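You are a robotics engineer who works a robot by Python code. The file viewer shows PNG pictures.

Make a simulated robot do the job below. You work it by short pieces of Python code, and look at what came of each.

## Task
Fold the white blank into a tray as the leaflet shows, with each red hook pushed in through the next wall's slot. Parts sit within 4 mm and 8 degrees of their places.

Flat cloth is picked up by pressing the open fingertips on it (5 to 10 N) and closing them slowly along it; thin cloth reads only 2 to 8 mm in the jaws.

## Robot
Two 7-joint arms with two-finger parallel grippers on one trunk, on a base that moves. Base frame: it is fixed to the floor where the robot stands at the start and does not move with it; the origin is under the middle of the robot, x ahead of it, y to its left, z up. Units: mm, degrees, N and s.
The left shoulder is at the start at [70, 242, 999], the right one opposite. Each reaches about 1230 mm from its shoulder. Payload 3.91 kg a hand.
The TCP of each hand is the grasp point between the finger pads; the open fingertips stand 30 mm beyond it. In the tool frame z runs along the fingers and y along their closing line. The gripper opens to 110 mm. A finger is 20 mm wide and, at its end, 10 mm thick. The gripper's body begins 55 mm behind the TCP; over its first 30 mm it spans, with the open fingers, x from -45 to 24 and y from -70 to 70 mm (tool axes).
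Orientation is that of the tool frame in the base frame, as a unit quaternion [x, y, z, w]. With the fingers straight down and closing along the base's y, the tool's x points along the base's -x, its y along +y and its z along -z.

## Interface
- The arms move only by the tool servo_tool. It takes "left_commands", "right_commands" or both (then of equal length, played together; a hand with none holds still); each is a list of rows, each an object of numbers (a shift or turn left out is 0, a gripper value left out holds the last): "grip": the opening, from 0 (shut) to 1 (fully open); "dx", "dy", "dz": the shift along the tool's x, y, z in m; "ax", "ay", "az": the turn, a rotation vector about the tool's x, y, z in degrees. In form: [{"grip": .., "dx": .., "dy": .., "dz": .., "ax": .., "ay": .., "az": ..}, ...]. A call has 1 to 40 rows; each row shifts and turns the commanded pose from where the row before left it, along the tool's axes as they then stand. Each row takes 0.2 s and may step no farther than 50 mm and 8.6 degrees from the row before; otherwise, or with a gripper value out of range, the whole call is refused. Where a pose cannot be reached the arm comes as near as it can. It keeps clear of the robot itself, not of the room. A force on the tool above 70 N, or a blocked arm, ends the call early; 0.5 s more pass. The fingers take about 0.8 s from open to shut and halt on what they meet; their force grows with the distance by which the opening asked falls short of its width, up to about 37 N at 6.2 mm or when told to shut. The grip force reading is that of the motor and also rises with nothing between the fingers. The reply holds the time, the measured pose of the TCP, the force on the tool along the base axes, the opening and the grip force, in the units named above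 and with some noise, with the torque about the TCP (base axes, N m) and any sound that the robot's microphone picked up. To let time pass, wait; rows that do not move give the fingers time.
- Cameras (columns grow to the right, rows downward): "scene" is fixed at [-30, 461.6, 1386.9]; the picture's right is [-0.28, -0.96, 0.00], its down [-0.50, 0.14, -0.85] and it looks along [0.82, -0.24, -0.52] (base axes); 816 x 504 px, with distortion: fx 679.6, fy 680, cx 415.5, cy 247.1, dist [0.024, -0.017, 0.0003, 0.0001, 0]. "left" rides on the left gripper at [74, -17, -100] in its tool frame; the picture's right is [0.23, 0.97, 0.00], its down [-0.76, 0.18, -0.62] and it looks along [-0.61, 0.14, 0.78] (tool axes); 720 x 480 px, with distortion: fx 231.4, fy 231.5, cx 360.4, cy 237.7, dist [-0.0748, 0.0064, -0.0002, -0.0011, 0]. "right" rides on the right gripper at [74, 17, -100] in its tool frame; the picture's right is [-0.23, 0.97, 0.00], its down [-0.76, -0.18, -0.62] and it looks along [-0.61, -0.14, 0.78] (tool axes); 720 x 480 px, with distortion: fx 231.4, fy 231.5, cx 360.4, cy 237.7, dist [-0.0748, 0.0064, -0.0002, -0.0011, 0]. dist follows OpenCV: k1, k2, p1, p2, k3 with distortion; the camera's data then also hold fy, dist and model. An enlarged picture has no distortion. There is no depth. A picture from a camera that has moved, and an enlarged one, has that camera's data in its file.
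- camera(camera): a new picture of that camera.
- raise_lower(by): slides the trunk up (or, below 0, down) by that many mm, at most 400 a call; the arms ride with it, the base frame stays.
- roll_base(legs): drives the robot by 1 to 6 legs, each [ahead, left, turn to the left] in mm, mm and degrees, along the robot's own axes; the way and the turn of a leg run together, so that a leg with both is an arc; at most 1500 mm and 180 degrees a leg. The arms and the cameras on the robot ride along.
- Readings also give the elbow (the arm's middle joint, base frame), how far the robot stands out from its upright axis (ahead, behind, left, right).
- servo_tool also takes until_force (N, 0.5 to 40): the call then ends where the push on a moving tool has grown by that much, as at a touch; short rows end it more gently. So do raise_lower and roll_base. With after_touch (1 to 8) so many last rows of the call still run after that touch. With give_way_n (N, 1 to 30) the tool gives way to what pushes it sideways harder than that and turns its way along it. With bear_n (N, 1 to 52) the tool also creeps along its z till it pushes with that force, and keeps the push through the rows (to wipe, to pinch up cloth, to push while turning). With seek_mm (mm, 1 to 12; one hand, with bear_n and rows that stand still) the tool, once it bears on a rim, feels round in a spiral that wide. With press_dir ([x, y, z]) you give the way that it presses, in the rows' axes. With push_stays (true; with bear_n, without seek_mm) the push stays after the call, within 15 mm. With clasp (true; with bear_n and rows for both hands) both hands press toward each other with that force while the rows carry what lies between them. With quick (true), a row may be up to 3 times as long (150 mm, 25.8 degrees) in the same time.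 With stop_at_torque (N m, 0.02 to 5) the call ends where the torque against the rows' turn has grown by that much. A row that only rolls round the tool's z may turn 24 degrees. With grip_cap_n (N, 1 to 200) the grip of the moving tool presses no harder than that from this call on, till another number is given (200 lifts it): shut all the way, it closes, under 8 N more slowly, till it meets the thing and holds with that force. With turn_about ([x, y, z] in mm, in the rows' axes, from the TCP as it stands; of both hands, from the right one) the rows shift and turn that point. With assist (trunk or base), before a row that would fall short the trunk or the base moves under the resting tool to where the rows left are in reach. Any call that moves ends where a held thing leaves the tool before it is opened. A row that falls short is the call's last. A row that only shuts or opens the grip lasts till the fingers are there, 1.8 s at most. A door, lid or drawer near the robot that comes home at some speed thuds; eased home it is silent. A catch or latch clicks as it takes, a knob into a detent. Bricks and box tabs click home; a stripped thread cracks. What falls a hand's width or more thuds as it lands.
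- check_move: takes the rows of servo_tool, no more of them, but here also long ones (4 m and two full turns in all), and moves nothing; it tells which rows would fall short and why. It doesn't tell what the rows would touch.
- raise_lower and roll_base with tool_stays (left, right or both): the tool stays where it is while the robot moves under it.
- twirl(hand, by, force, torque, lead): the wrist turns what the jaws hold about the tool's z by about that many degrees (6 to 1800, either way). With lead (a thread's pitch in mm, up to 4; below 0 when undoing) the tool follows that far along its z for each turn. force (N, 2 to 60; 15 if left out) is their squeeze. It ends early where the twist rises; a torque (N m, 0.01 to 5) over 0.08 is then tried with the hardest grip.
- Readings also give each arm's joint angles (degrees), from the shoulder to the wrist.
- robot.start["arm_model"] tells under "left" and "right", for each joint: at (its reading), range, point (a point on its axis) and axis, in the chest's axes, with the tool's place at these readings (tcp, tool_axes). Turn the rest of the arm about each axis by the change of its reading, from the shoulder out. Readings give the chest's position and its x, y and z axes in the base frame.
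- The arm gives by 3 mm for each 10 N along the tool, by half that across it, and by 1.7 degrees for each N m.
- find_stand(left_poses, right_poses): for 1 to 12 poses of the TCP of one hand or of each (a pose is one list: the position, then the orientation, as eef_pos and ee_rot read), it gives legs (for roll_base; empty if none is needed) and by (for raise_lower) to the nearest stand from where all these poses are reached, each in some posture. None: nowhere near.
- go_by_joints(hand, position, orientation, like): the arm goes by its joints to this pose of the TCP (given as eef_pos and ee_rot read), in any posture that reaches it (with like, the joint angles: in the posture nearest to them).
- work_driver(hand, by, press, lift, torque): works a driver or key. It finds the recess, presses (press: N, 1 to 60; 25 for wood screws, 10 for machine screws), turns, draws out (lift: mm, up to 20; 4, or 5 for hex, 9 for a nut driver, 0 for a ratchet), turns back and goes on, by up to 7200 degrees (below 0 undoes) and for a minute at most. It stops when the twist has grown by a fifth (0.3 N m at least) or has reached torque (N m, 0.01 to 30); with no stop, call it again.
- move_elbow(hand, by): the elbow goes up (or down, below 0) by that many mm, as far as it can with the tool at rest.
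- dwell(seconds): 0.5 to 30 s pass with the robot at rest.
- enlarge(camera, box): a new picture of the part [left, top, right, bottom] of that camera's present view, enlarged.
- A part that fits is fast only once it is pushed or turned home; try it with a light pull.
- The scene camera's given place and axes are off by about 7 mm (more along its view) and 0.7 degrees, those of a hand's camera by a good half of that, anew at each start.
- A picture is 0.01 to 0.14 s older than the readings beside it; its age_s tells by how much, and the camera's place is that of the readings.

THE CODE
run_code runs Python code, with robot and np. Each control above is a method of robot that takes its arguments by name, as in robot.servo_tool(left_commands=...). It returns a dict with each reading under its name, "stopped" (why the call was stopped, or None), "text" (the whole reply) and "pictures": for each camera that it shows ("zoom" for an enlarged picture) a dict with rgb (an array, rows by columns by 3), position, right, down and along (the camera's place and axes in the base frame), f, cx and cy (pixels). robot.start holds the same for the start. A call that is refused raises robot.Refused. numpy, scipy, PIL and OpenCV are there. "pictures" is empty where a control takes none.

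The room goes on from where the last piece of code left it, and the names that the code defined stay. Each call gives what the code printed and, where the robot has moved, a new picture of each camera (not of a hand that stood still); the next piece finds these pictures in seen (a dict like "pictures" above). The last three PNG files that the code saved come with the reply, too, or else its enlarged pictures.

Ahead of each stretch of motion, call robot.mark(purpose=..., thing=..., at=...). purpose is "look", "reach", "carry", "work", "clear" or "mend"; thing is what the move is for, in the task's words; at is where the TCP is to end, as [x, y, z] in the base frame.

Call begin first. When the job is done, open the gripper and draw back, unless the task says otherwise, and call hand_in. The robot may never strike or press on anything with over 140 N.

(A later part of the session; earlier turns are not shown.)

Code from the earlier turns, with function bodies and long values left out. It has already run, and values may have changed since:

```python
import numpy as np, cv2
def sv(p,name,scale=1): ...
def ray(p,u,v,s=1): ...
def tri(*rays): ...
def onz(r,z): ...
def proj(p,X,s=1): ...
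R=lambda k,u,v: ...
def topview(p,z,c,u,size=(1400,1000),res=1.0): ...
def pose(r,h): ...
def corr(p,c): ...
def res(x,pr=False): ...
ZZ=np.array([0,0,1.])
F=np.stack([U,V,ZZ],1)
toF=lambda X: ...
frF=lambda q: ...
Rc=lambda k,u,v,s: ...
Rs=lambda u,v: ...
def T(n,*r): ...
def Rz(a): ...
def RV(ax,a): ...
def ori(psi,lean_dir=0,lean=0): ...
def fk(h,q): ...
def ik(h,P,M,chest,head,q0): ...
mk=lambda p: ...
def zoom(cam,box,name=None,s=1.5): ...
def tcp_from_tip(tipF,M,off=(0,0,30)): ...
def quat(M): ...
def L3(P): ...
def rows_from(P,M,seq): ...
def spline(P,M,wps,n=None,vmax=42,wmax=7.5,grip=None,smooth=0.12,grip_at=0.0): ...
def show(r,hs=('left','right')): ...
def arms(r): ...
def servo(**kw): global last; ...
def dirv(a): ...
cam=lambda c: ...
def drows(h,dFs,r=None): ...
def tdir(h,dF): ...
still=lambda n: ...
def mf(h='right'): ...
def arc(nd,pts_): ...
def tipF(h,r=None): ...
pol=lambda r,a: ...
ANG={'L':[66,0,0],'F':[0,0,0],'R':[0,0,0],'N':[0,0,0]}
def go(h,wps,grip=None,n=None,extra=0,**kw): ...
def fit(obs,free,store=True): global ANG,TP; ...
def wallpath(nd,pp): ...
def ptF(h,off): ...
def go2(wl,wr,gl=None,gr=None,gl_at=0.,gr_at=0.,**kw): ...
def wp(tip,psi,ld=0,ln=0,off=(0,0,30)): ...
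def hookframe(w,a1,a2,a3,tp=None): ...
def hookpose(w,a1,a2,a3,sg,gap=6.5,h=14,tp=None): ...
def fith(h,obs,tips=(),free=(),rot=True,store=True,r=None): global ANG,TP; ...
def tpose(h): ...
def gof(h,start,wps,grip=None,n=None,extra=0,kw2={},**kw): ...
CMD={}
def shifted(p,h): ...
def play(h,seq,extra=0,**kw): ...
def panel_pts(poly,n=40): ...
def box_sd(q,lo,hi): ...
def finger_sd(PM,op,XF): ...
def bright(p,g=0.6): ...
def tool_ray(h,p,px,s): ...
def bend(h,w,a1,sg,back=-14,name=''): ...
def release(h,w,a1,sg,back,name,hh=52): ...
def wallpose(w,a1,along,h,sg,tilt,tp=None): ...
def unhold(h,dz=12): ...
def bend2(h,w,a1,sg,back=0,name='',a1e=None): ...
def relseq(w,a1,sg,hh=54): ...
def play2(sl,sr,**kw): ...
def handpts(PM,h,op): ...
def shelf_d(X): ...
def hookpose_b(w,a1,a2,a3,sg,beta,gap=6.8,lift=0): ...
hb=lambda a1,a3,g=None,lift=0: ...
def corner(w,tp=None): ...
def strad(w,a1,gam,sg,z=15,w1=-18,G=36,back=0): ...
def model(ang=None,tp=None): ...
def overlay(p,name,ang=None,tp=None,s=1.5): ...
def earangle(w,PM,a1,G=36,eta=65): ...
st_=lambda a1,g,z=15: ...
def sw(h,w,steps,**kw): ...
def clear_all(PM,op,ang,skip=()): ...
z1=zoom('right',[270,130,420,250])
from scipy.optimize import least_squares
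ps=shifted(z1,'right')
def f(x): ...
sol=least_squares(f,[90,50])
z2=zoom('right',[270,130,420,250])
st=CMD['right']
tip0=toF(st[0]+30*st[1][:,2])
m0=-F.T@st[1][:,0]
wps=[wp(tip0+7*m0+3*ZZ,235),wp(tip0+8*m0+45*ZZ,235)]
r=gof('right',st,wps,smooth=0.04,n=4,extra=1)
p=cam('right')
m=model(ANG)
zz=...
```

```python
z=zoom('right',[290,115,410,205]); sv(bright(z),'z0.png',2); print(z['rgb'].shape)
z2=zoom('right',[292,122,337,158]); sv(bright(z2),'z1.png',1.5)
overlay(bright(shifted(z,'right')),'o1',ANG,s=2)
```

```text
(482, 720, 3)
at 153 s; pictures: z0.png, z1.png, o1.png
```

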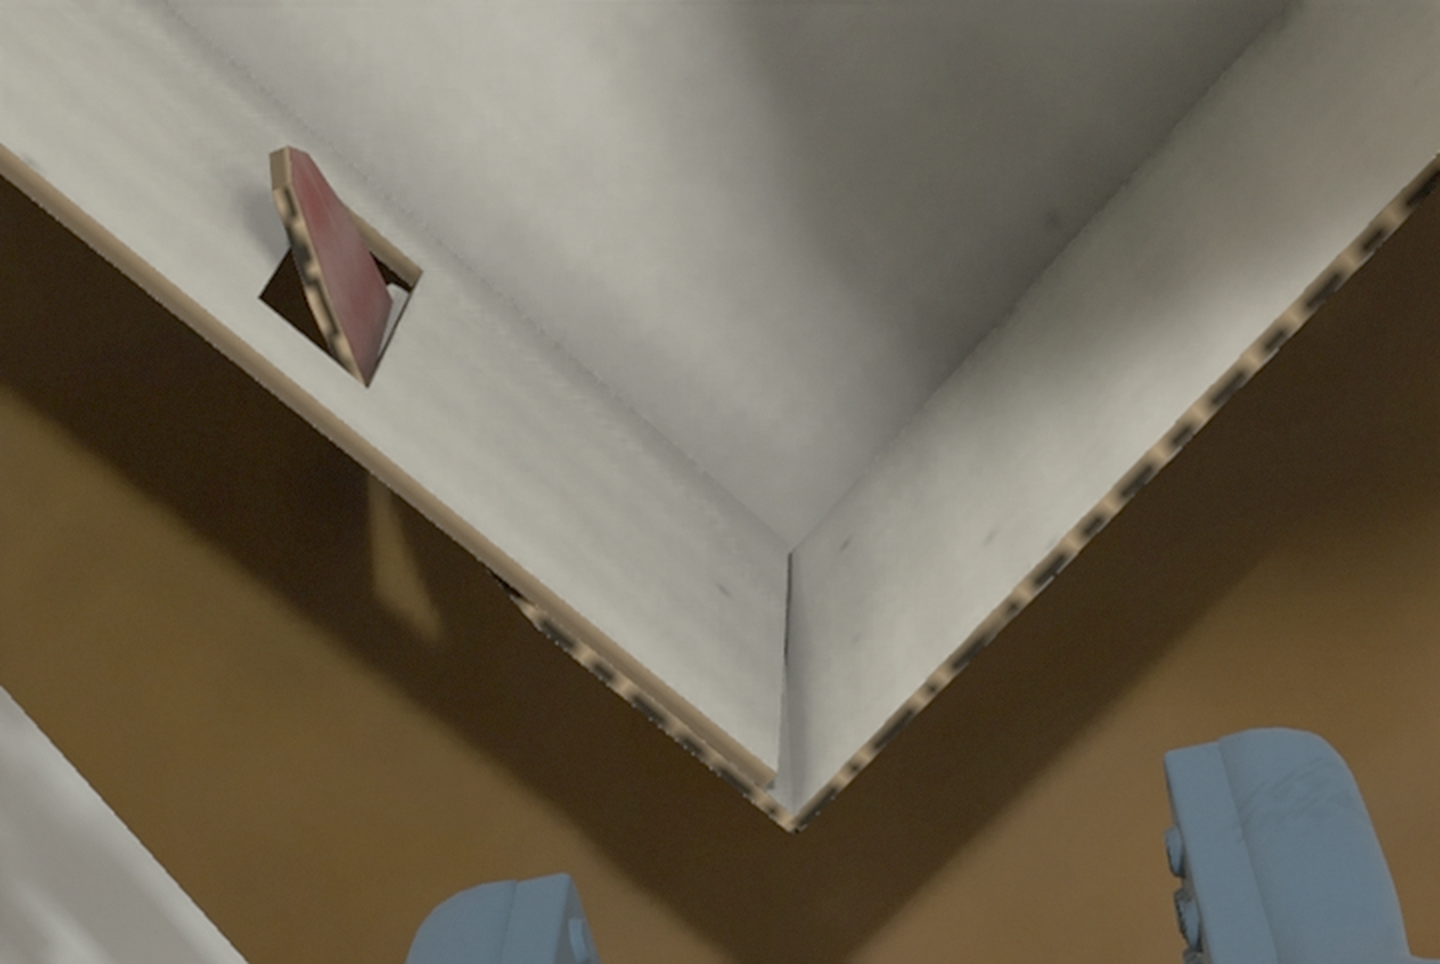

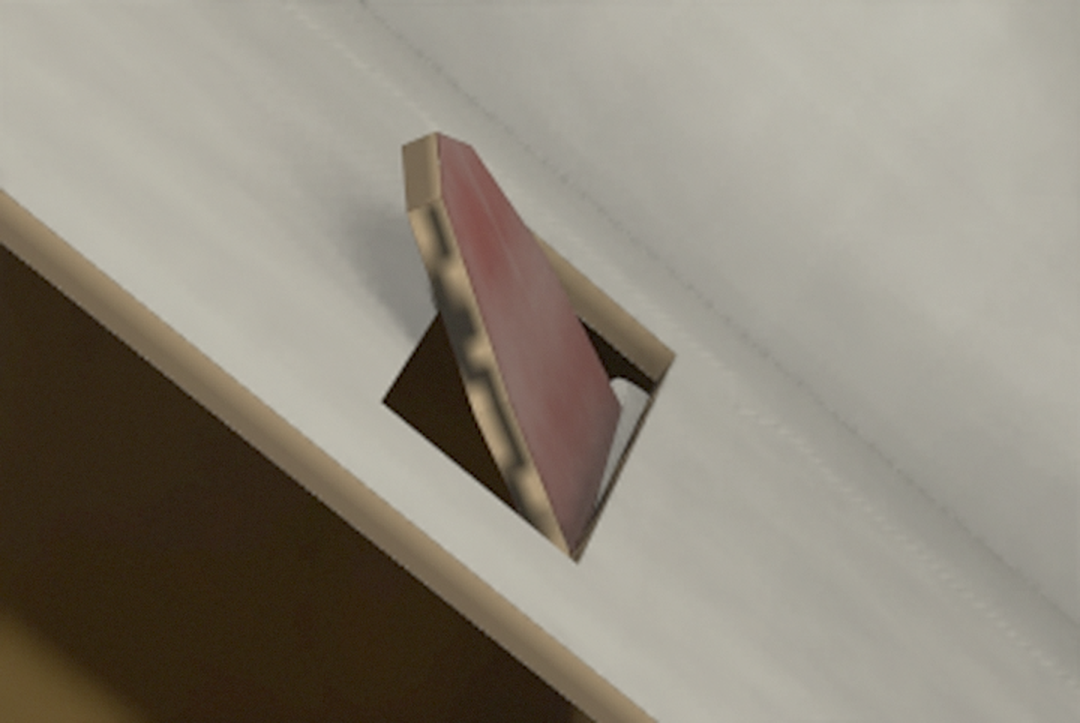

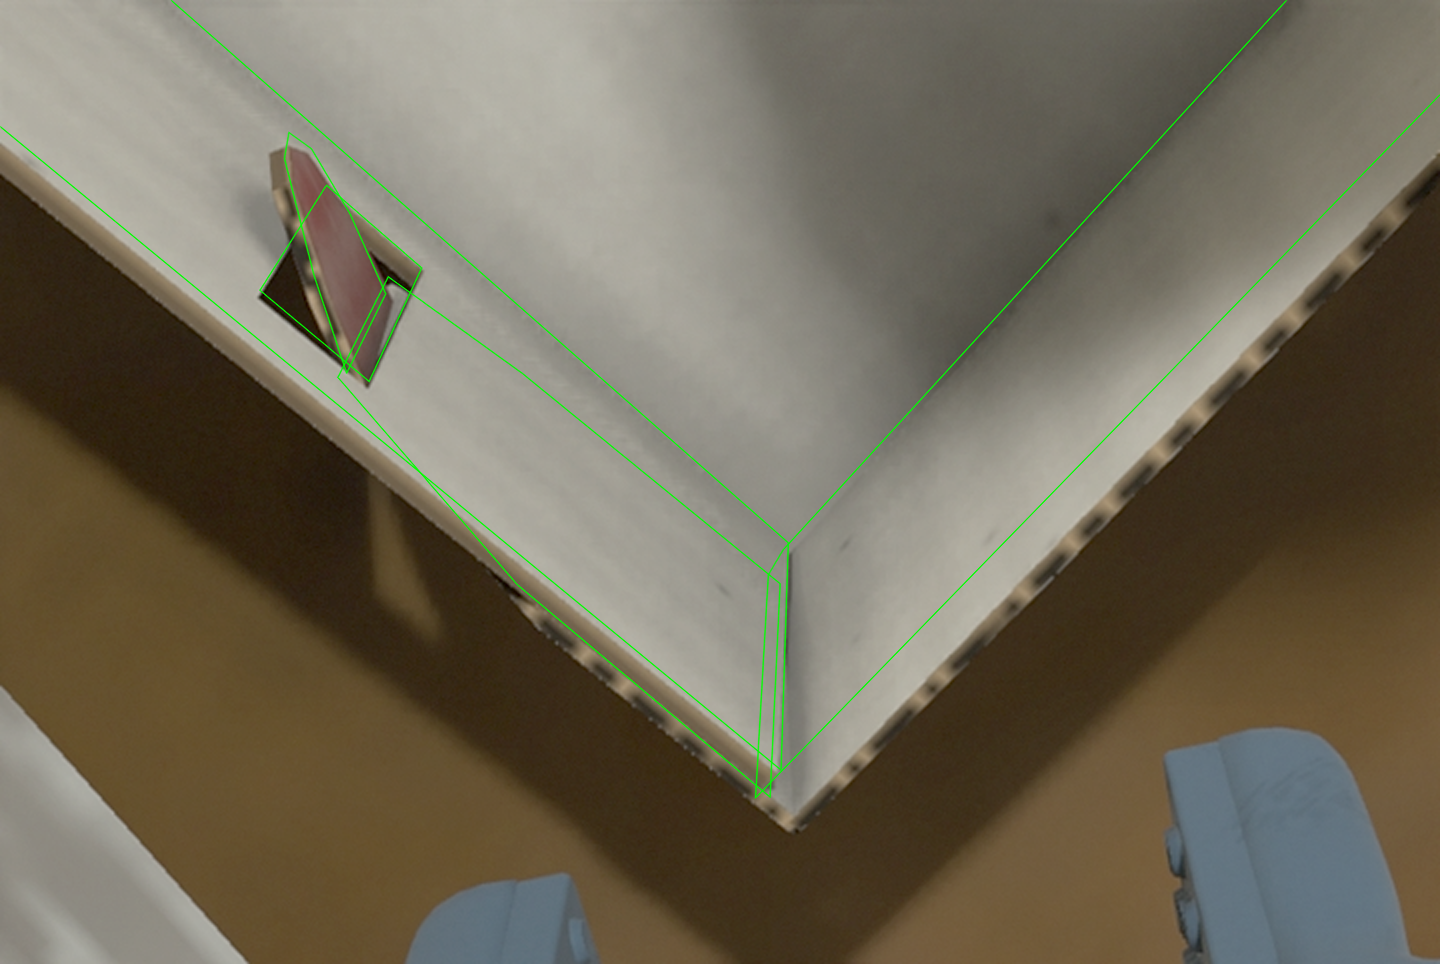

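```python
fith('right',[(z,2,'F',0,(790,552),1),(z,2,'F',1,(778,775),1),(z,2,'Fs',0,(424,271),1),(z,2,'Fs',1,(367,387),1),(z,2,'Fs',2,(258,297),1),(z,2,'L',2,(790,820),1)],free=('F0','L0'))
P,M=tpose('right'); print(toF(P+30*M[:,2]), toF(CMD['right'][0]+30*CMD['right'][1][:,2]))
st=(0.5*P+0.5*CMD['right'][0],CMD['right'][1])
G_=wallpose('L',90,88,19,-1,0); Gu=wallpose('L',90,88,54,-1,0)
robot.mark(purpose='reach',thing='back wall of the tray, to hold it',at=L3(G_[0]))
r=gof('right',st,[Gu,G_],grip=20,smooth=0.05,extra=1); show(r)
p=cam('right');m=model(ANG)
for k,nm in (('Fs','z0'),('Rs','z1')):
    c=proj(p,frF(m[k].mean(0)[None]),1)[0]; print(k,c)
    c=np.clip(c,[60,40],[660,440])
    zz=zoom('right',[c[0]-60,c[1]-40,c[0]+60,c[1]+40]); sv(bright(zz),nm+'.png',1.3); globals()['Z'+k]=zz
overlay(bright(shifted(p,'right')),'o1',ANG,s=2)
```

```text
off [ 3.22 -0.34 -0.67] rot [-0.25  0.25  0.01] {'F0': 89.65, 'L0': 86.17} res [-0.  -0.4  0.   0.1 -0.   0.1  0.1  0.   0.1 -0.  -0.2  0.2]
[106.05  54.04  57.63] [103.82  52.37  60.  ]
left tip [ -45.9  -106.55   20.1 ] psi 180.2 lean [-19.94  -0.57] F [-0.03 -0.14  5.1 ] M [ 0.03 -0.06  0.01] op 0.5 gf 36.8
right tip [52.71 45.51 20.5 ] psi 180.1 lean [-0. -0.] F [ 0.36 -0.36 -0.2 ] M [0.02 0.03 0.02] op 19.4 gf 0.0
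Fs [332.63 270.22]
Rs [191.19 255.89]
at 156 s; pictures: scene, right, z0.png, z1.png, o1.png
```

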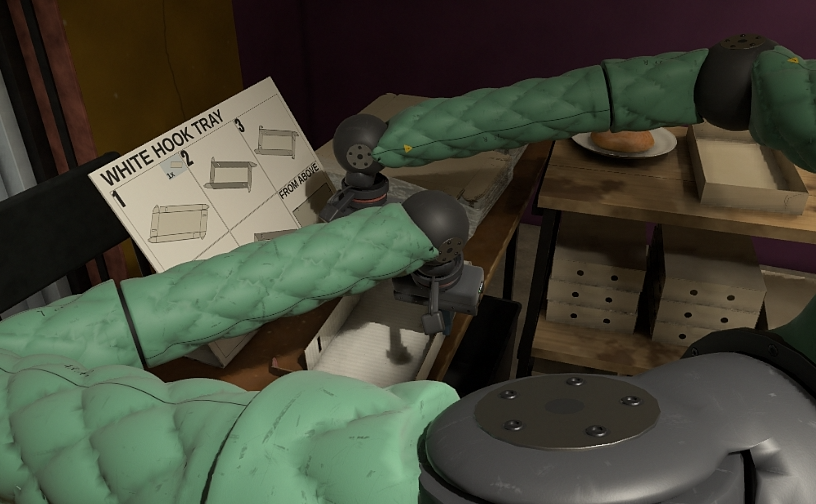

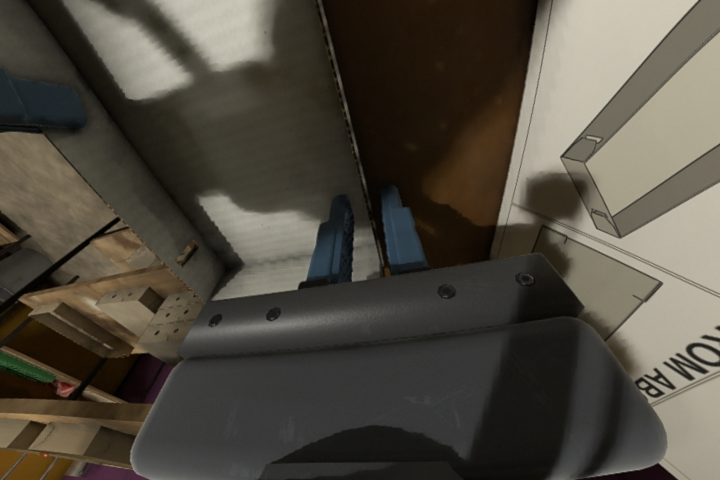

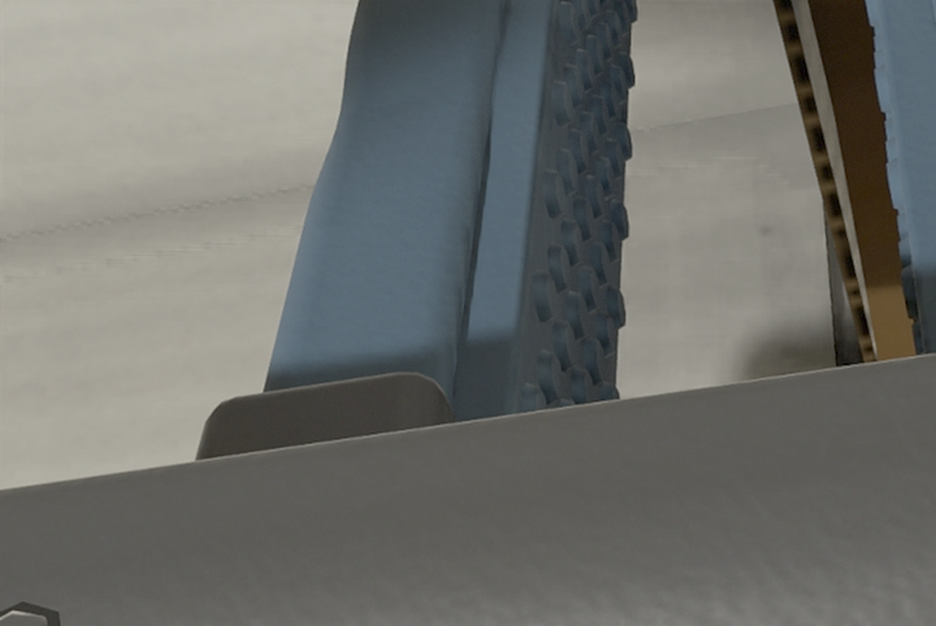

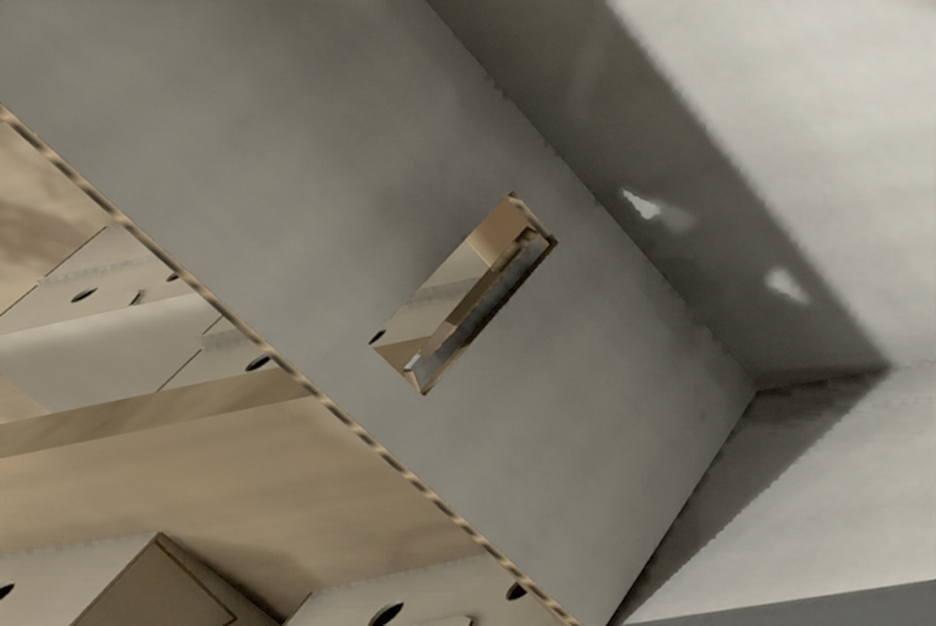

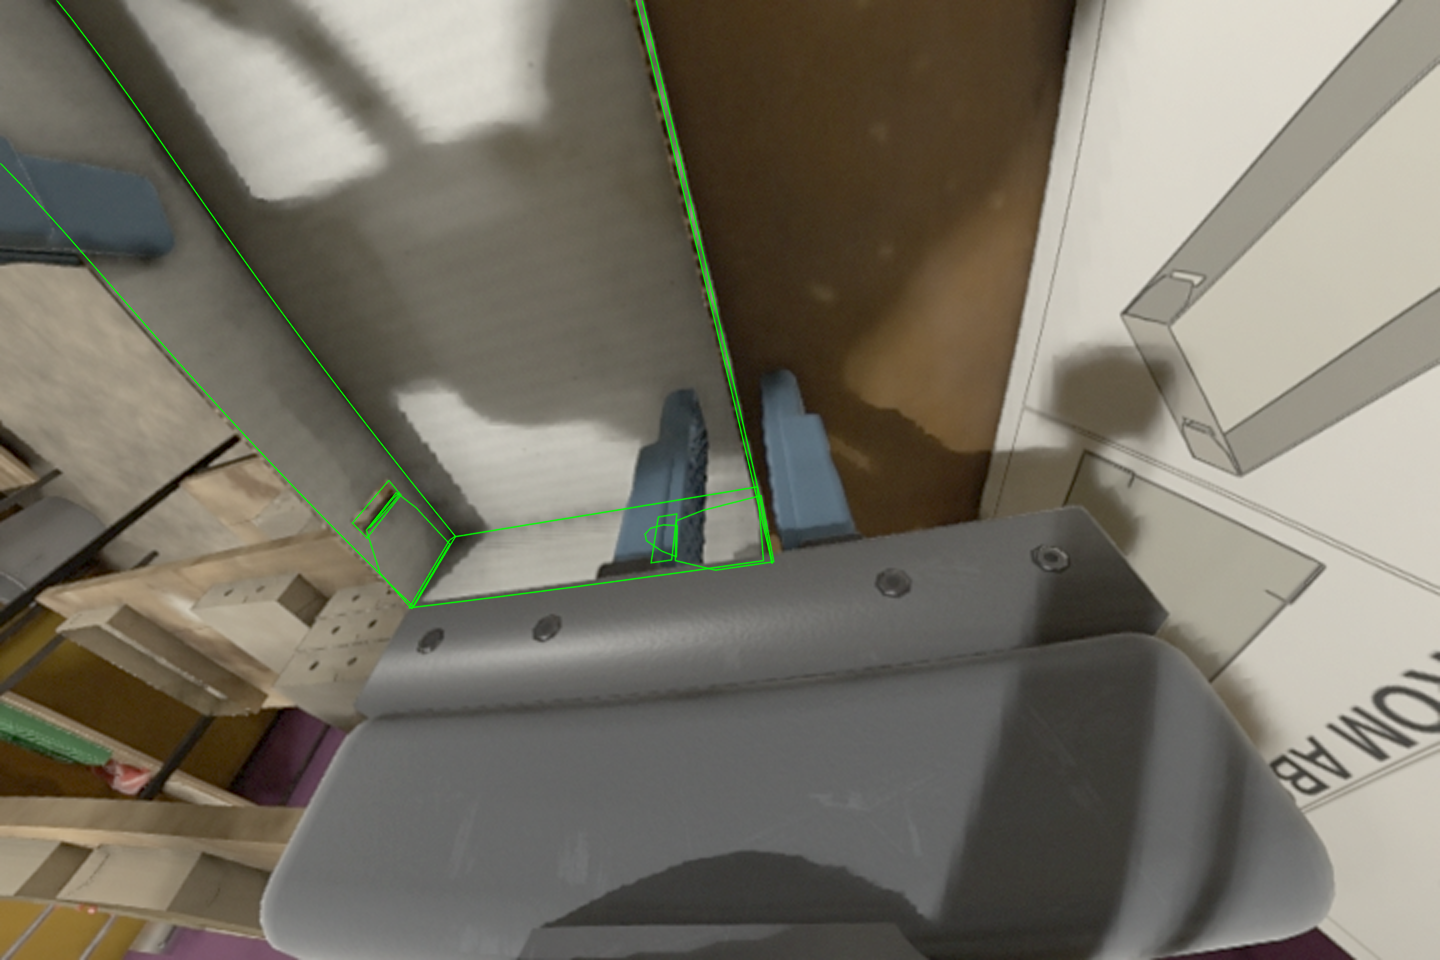

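```python
r=servo(right_commands=[dict(grip=0)]+still(3),grip_cap_n=20); show(r); print(mf('right'),mf('left'),[l for l in r['text'].split('\n') if 'heard' in l])
zz=zoom('right',[290,230,410,310]); sv(bright(zz),'z0.png',1.5); overlay(bright(shifted(zz,'right')),'o1',ANG,s=1.5)
p=cam('left'); overlay(bright(shifted(p,'left')),'o2',ANG,s=2)
```

```text
left tip [ -46.05 -106.68   20.1 ] psi 180.0 lean [-19.95  -0.55] F [ 0.31 -1.36  5.  ] M [ 0.02 -0.08 -0.04] op 0.5 gf 37.0
right tip [52.64 45.2  20.4 ] psi 180.1 lean [0.19 0.18] F [1.41 0.59 0.5 ] M [-0.09 -0.04  0.04] op 0.4 gf 37.3
[ 0.21  0.46 -0.01] [-0.05 -0.28  5.14] []
at 157 s; pictures: scene, right, z0.png, o1.png, o2.png
```

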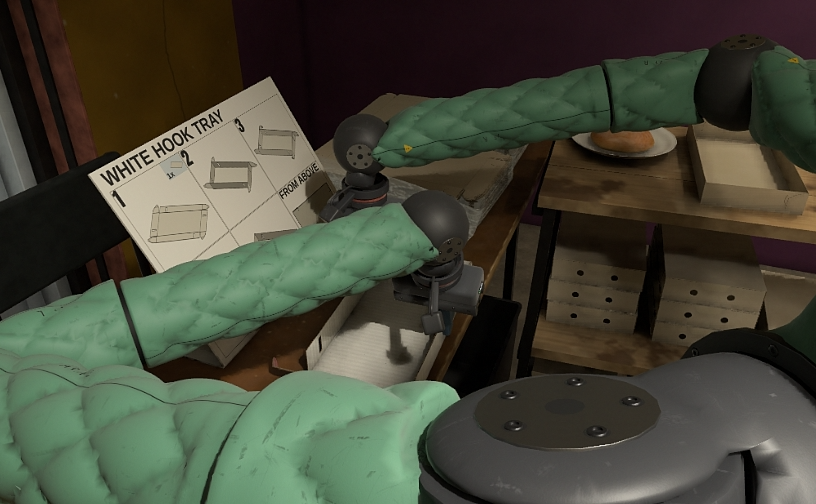

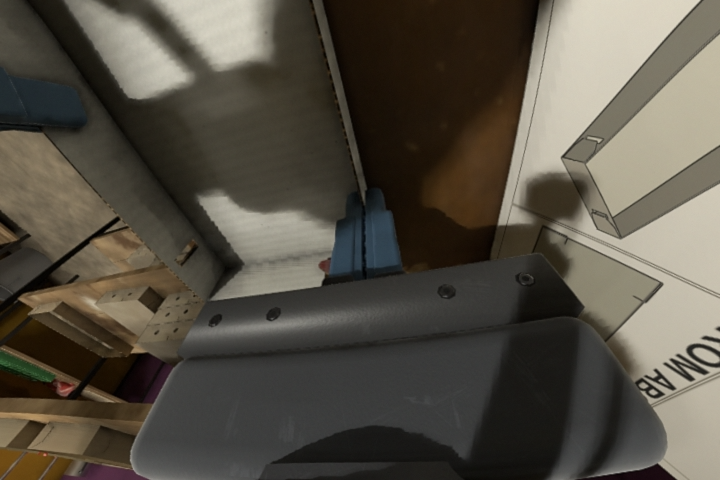

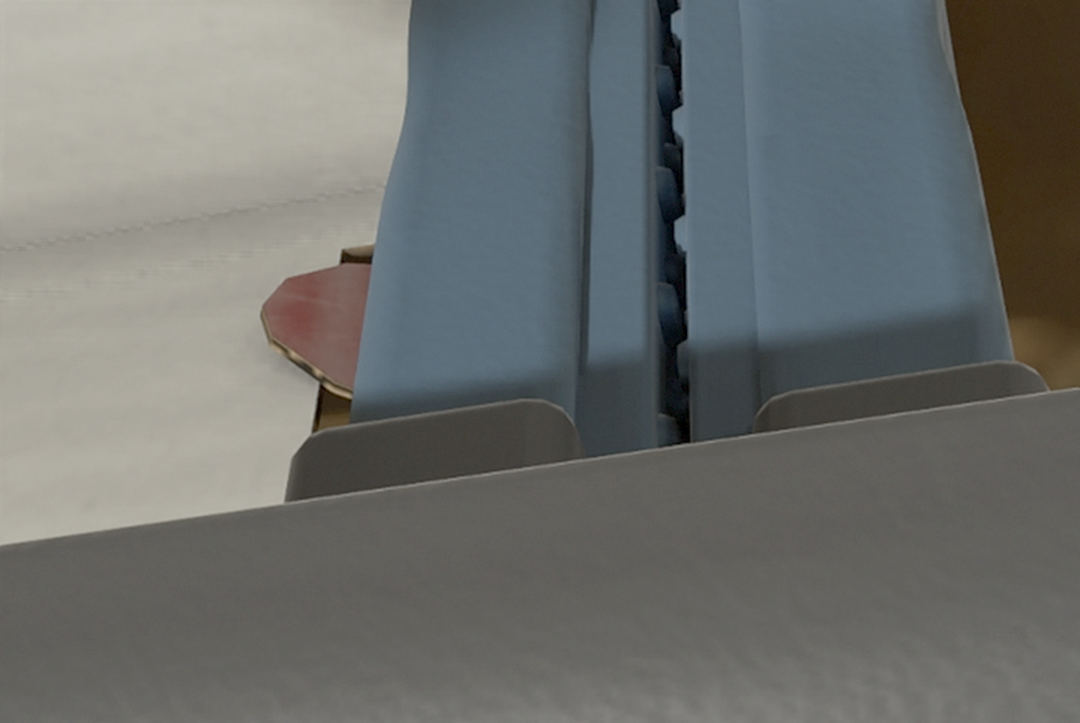

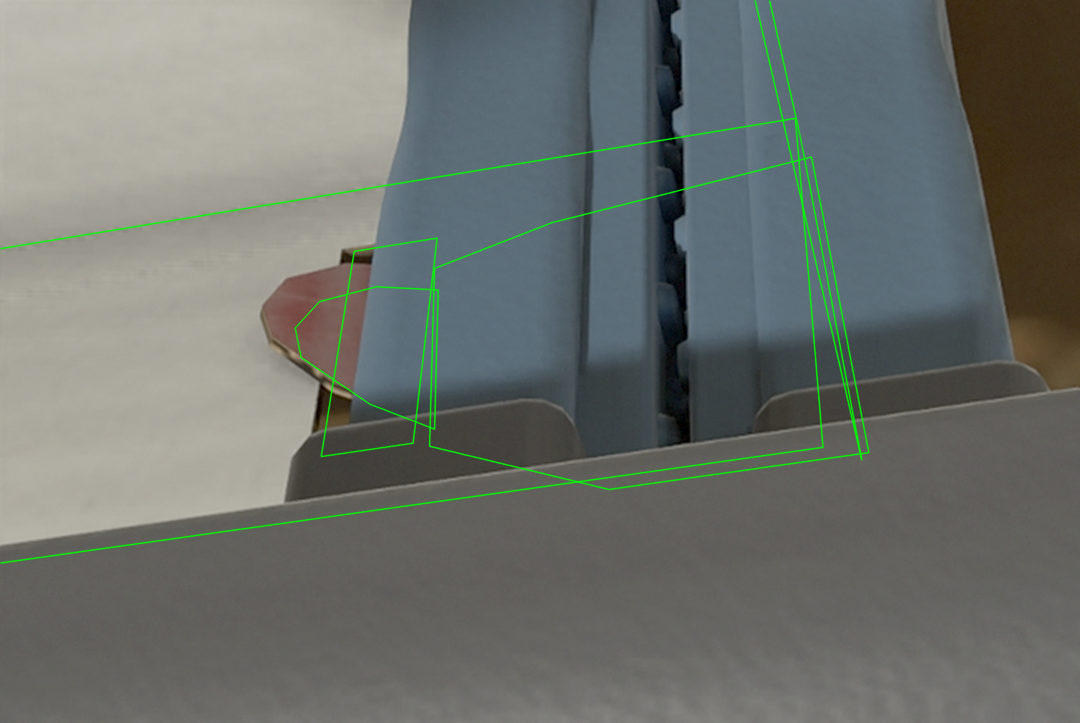

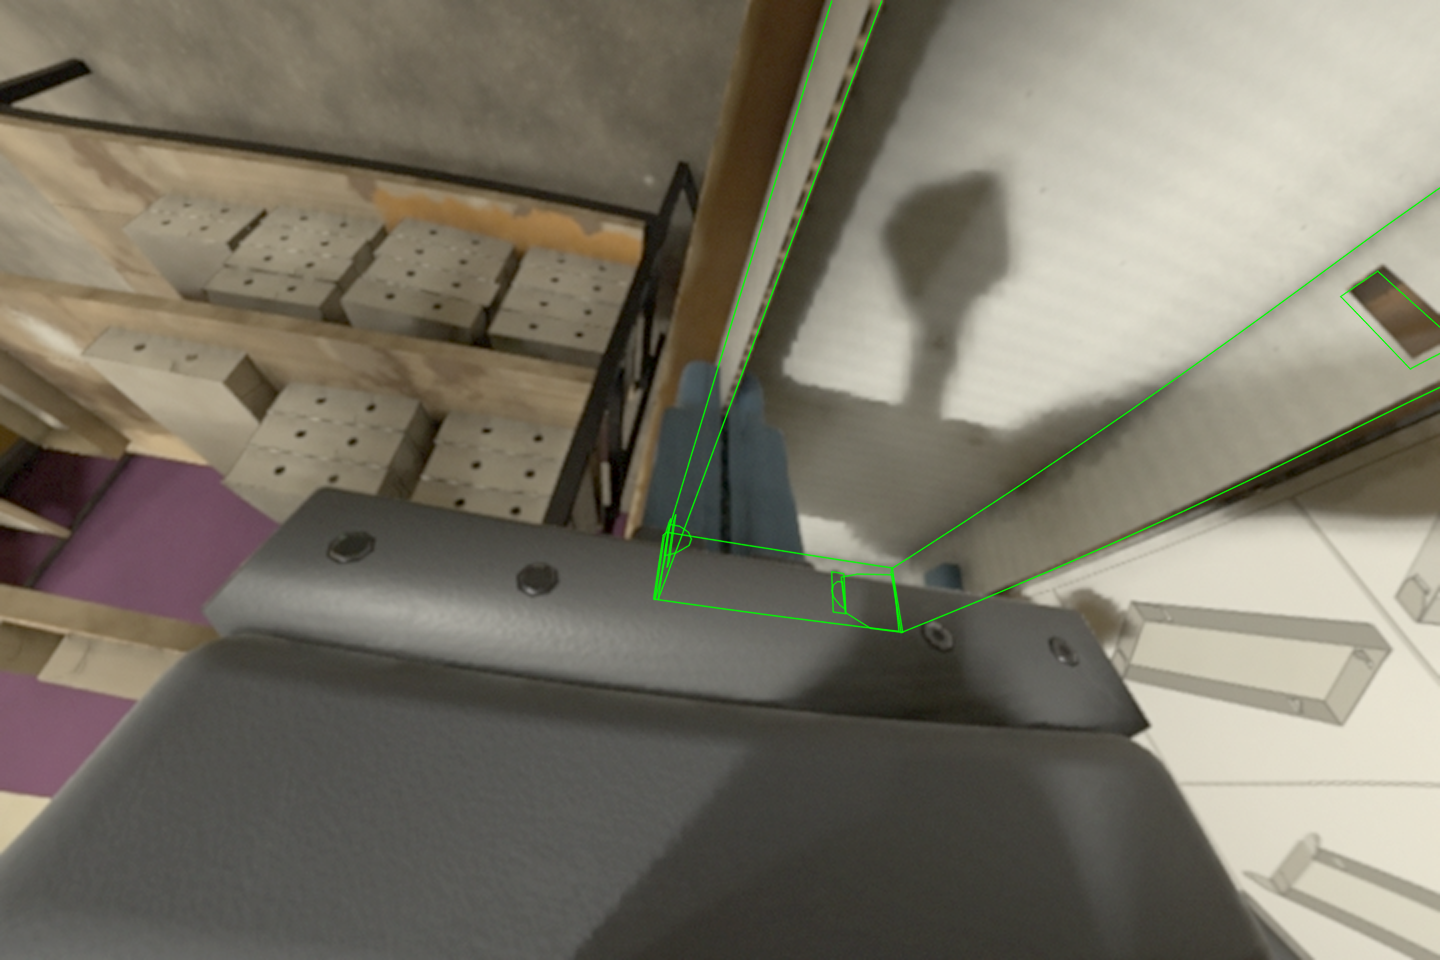

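```python
fith('right',[(zz,1.5,'Fs',3,(342,249),1),(ZRs,1.3,'Rs',0,(558,241),1),(ZRs,1.3,'Rs',1,(424,396),1),(ZRs,1.3,'Rs',2,(368,344),1),(ZRs,1.3,'Rs',3,(512,191),1),(ZRs,1.3,'R',0,(757,391),1)],free=())
P,M=tpose('right'); print(toF(P+30*M[:,2]), toF(CMD['right'][0]+30*CMD['right'][1][:,2]))
wps=[wp(np.array([78,22.6,13.]),180),wp(np.array([93.5,22.6,12.]),183)]
robot.mark(purpose='mend',thing='red hook of the back wall, to stand it up inside the slot',at=L3(wps[-1][0]))
sq=[(*CMD['right'],64)]+spline(*CMD['right'],wps,n=5,smooth=0.1)
r=play('right',sq,extra=1); show(r)
z=zoom('right',[235,165,355,245]); sv(bright(z),'z0.png',1.5); overlay(bright(shifted(z,'right')),'o1',ANG,s=1.5)
```

```text
off [3.11 0.86 0.25] rot [0.17 0.31 0.  ] {} res [ 0.1  0.1 -0.2  0.3  0.  -0.   0.1 -0.1 -0.1  0.1  0.1 -0.4]
[55.74 46.06 20.65] [55.57 45.6  19.7 ]
left tip [ -46.05 -106.68   20.1 ] psi 180.0 lean [-19.95  -0.55] F [-0.05 -0.28  6.  ] M [ 0.02 -0.01  0.  ] op 0.5 gf 36.7
right tip [91.64 23.44 13.1 ] psi 182.8 lean [-0.22 -0.07] F [-0.61  0.19  0.  ] M [ 0.02  0.   -0.01] op 63.8 gf 0.1
at 160 s; pictures: scene, right, z0.png, o1.png
```

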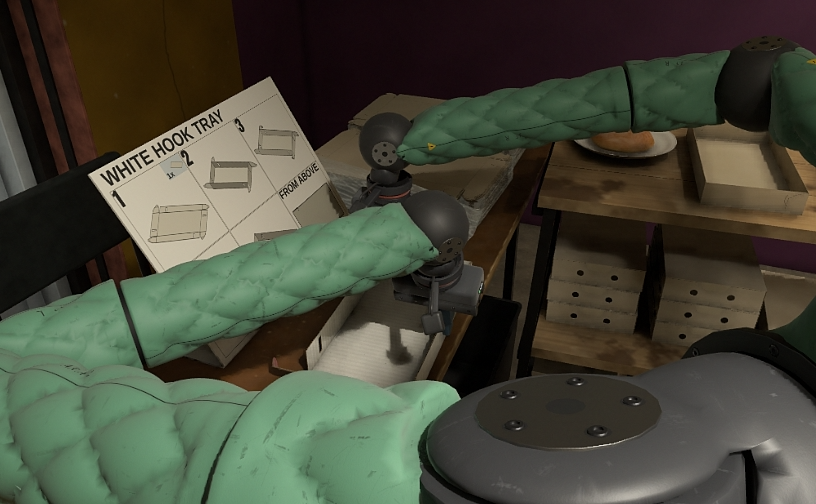

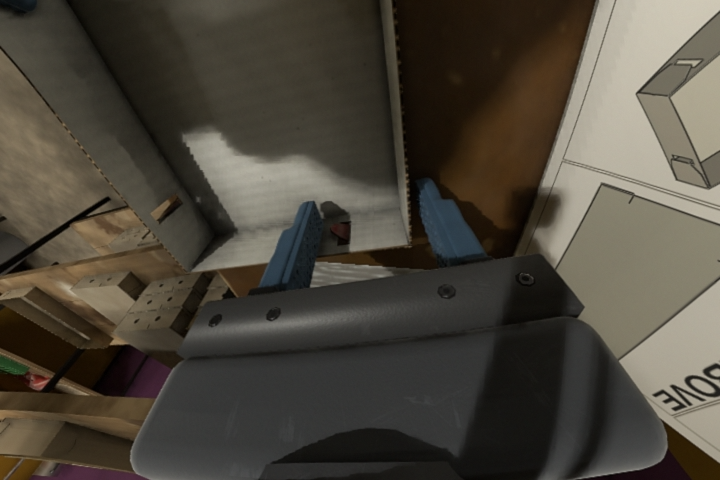

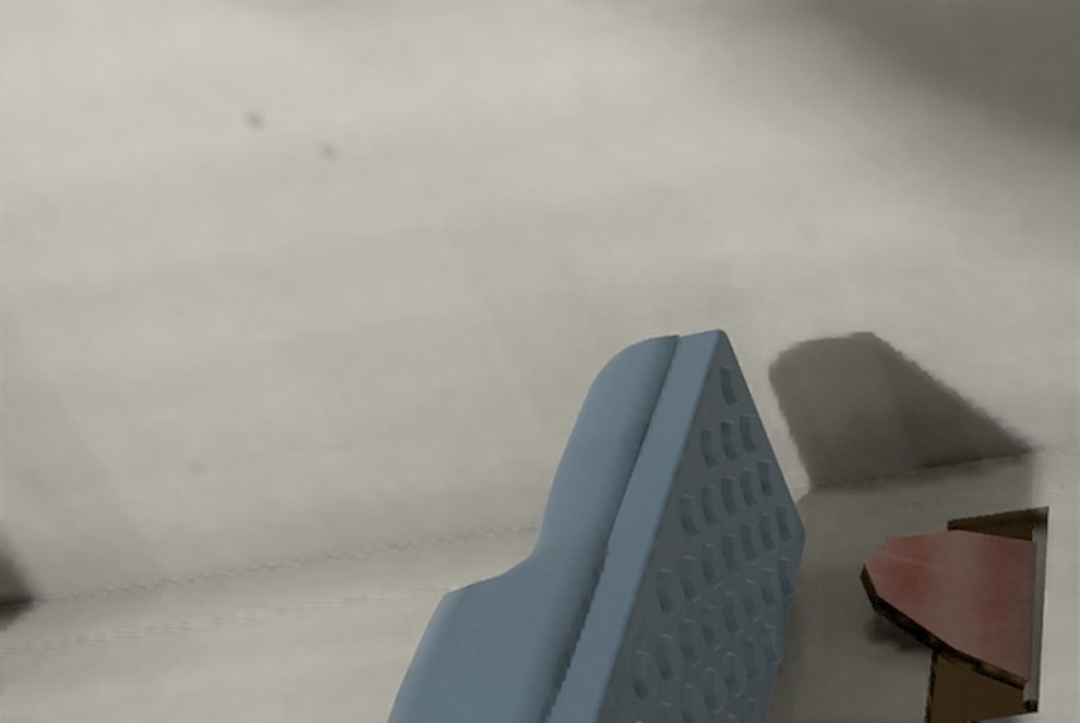

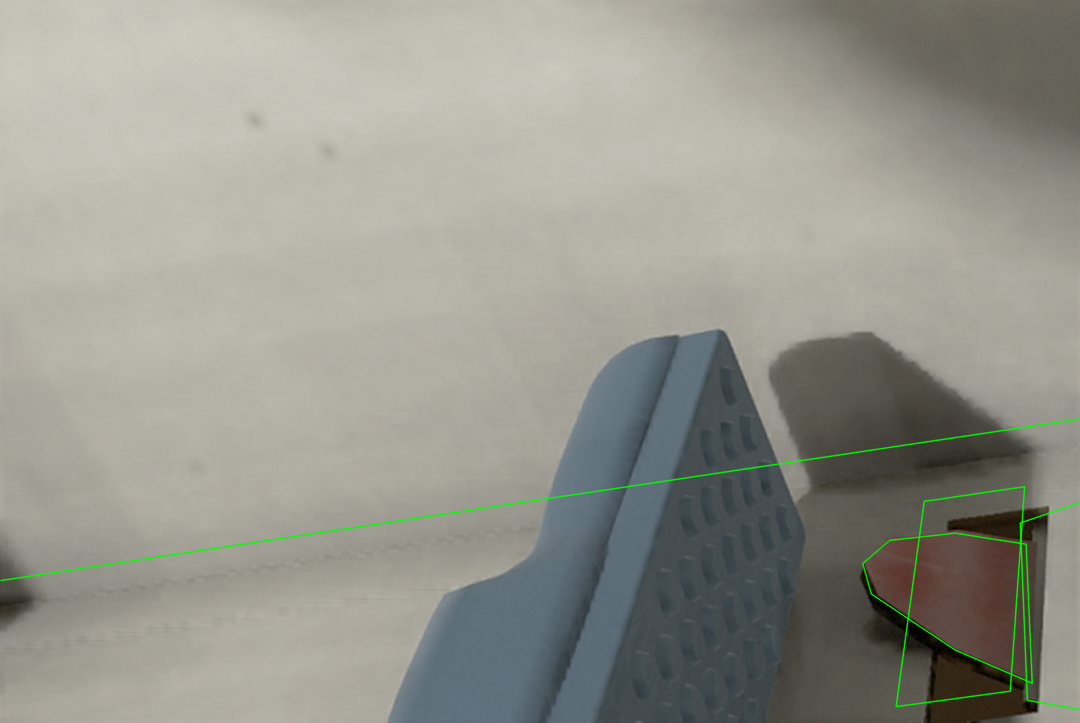

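```python
z=zoom('right',[300,180,420,260]); sv(bright(z),'z0.png',2); overlay(bright(shifted(z,'right')),'o1',ANG,s=2)
zr=zoom('right',[130,190,250,280]); sv(bright(zr),'z1.png',1.5)
```

```text
at 160 s; pictures: z0.png, o1.png, z1.png
```

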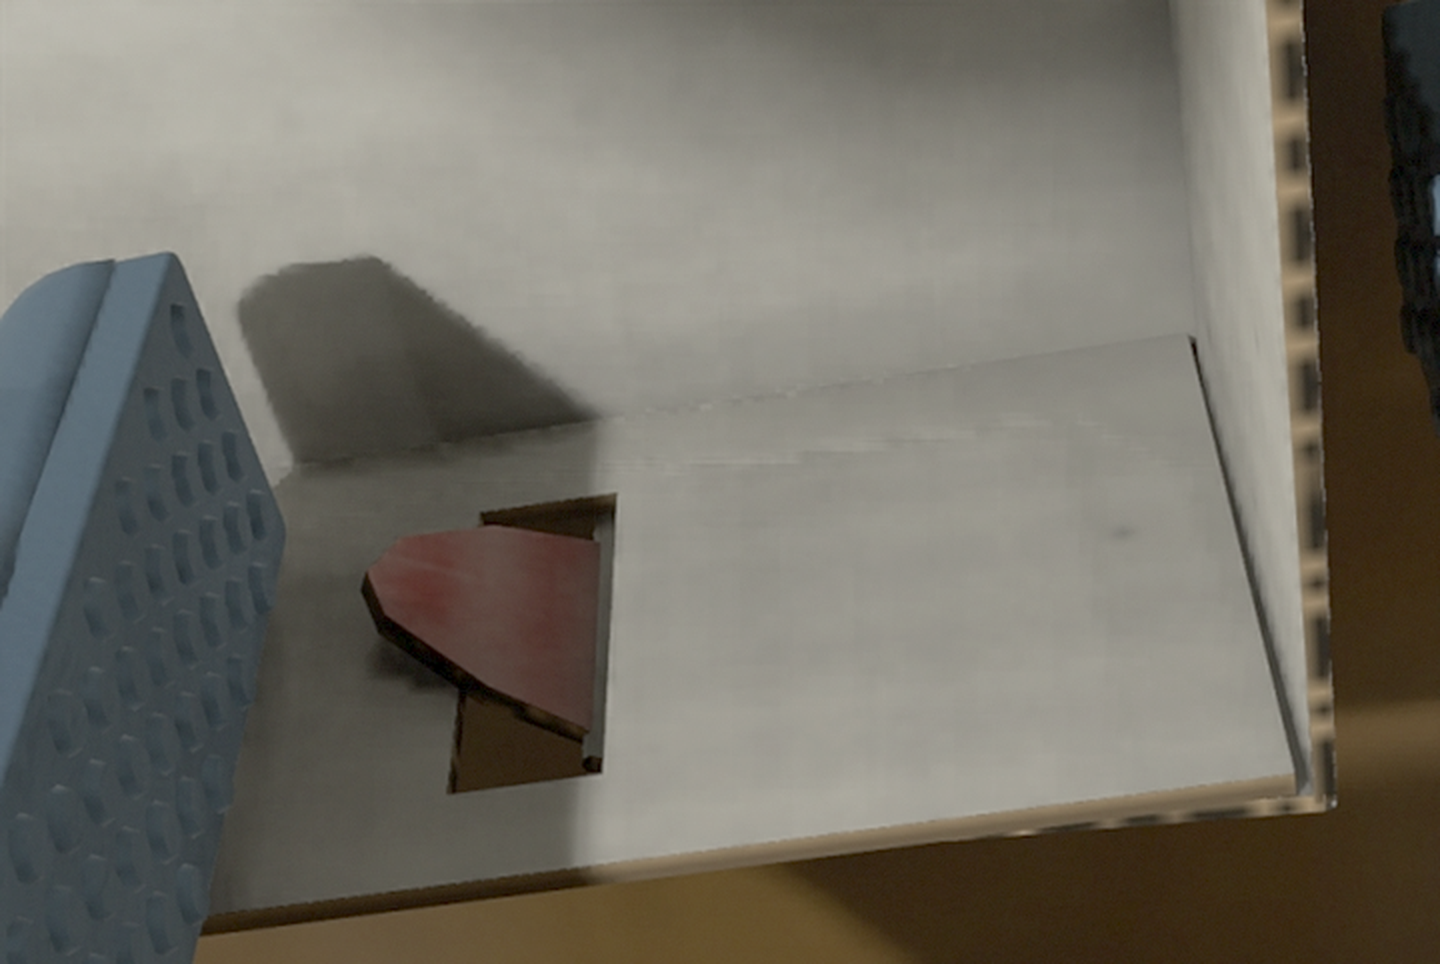

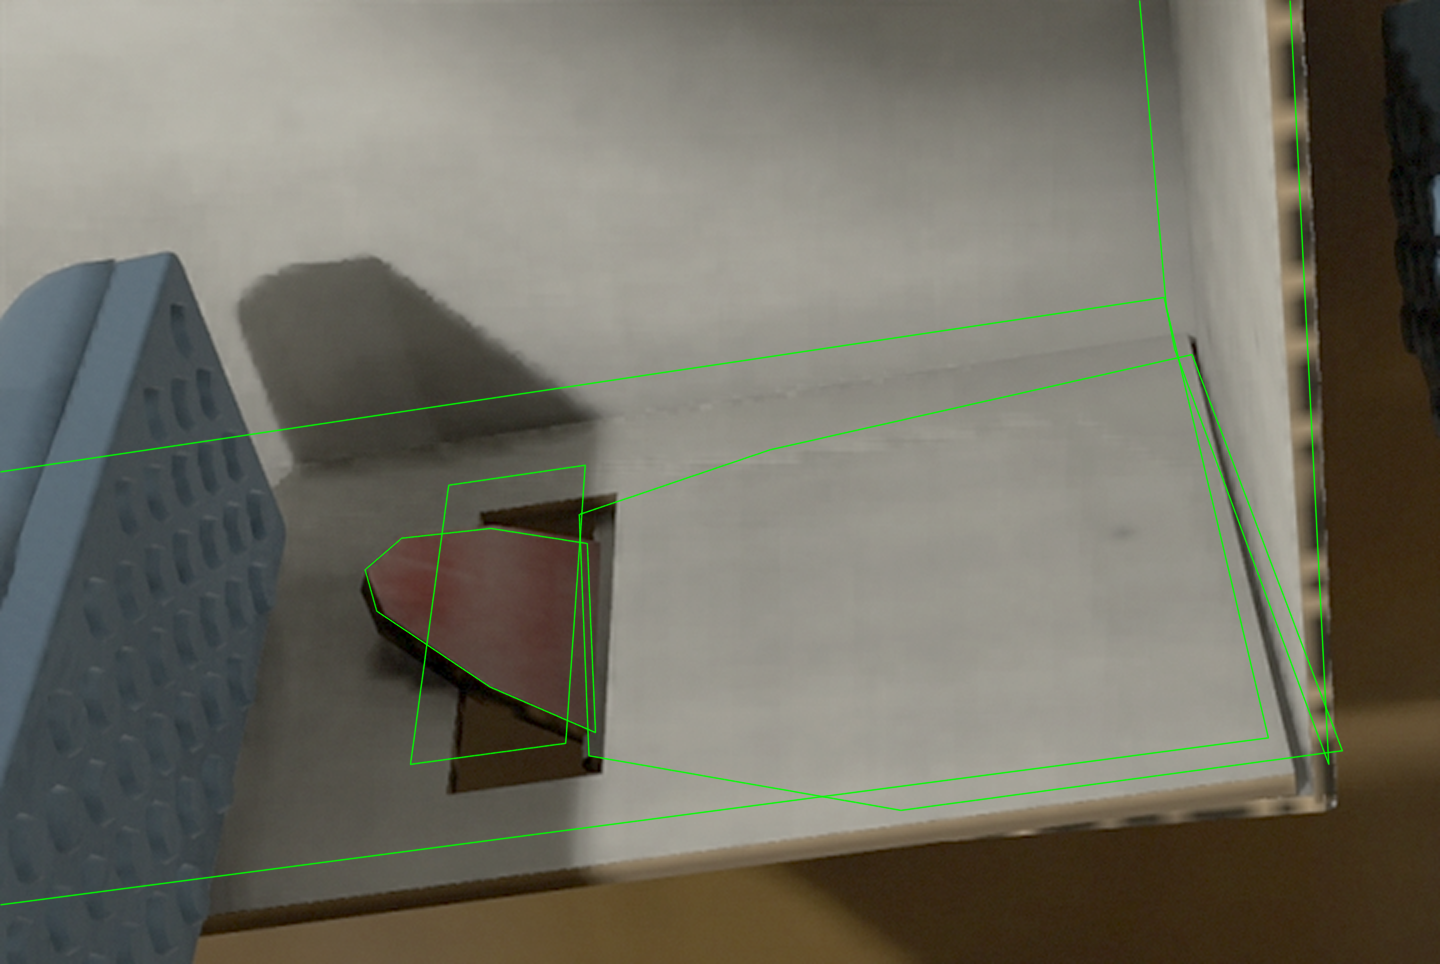

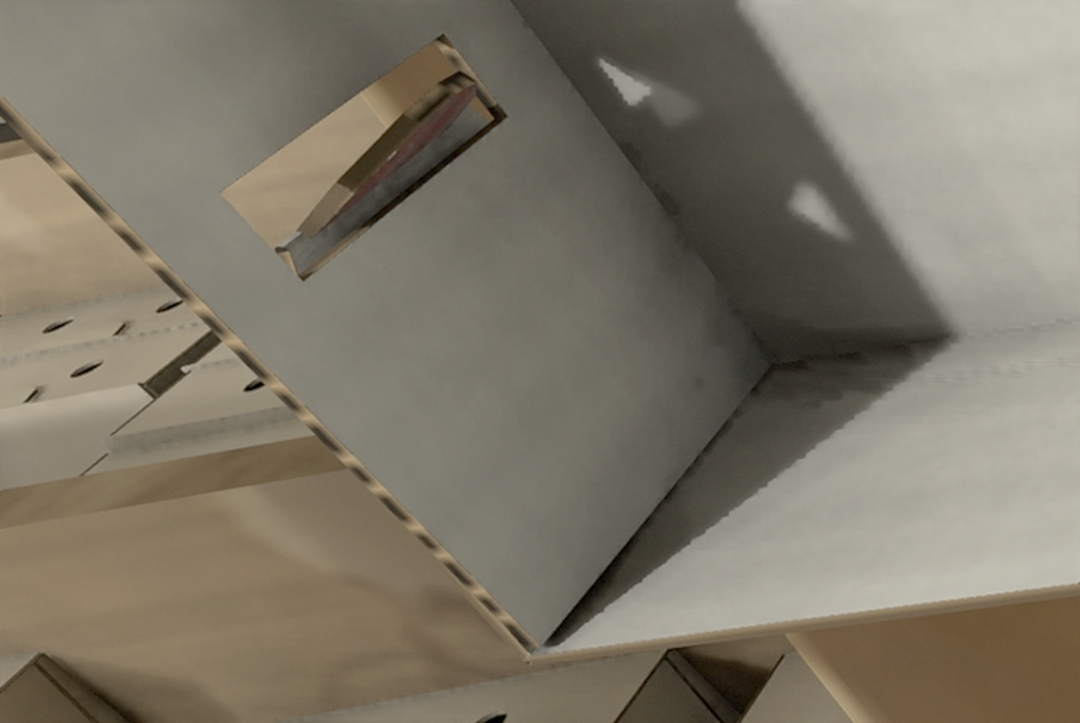

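```python
fith('right',[(z,2,'F',0,(1189,336),1),(z,2,'F',1,(1293,773),1),(z,2,'Fs',0,(617,492),1),(z,2,'Fs',1,(602,772),1),(z,2,'Fs',2,(447,794),1),(z,2,'Fs',3,(481,512),1),(z,2,'Lh',3,(368,570),1),(z,2,'L',2,(1312,805),1),
 (zr,1.5,'Rs',0,(508,116),1),(zr,1.5,'Rs',1,(303,282),1),(zr,1.5,'Rs',3,(442,33),1),(zr,1.5,'R',0,(773,364),1)],free=('F0','L0','L2'))
P,M=tpose('right'); print(toF(P+30*M[:,2]), toF(CMD['right'][0]+30*CMD['right'][1][:,2]))
o,s,t=corner('L')
e=toF(P+M@[-10,-32,22])-o; print('edge s,w,z',e@s,e@t,e[2])
q=model(ANG)['Lh_o'][3]-o; print('hook tip',q@s,q@t,q[2])
print(proj(shifted(z,'right'),np.array([P+M@[-10,-32,30],P+M@[10,-32,30]]),2))
```

```text
off [ 0.47 -0.51  0.49] rot [0.01 0.29 0.07] {'F0': 89.62, 'L0': 89.81, 'L2': 31.51} res [-0.  -0.3  0.2 -0.1 -0.1  0.2 -0.1  0.1 -0.  -0.  -0.1  0.2  0.7  0.3 -0.4 -0.1 -0.3  0.1 -0.2 -0.2 -0.   0.2  0.4 -0.4]
[92.11 22.94 13.59] [93.5 22.6 12. ]
edge s,w,z 54.23694494889539 -3.739661102126356 21.590276838799582
hook tip 49.63543245454942 -3.803814460772559 20.668204547996154
[[310.75 535.15]
 [197.48 244.88]]
at 160 s; pictures: none, as the robot has not moved
```

```python
P,M=CMD['right'];seq=[]
for ds,dw in [(-3,2.3),(-1.7,0),(-1.2,-1.3),(-1.8,-1.6),(-3.5,-1.3),(-5.5,-0.4),(-3.3,0),(-1.8,0)]:
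    P=P+F@(ds*s+dw*t); seq.append((P,M,None))
robot.mark(purpose='mend',thing='red hook of the back wall, stood up inside the slot',at=L3(P))
r=play('right',seq,extra=2,until_force=6); show(r); print(mf('right'),[l for l in r['text'].split('\n') if 'heard' in l])
z=zoom('right',[270,180,390,260]); sv(bright(z),'z0.png',1.5)
```

```text
STOP: stopped in row 7 (right hand): the force on the tool changed by as much as was asked; the commanded pose now lies on the row's line, as far along as the tool got
left tip [ -45.77 -102.7    20.82] psi 181.2 lean [-19.99  -1.36] F [-0.03 -0.14  4.2 ] M [ 0.01 -0.05  0.27] op 0.5 gf 37.4
right tip [86.77 36.43 14.1 ] psi 182.8 lean [-0.22 -0.07] F [ 0.03 -1.3  -0.7 ] M [-0.05  0.02 -0.01] op 63.8 gf 0.7
None []
at 162 s; pictures: scene, right, z0.png
```

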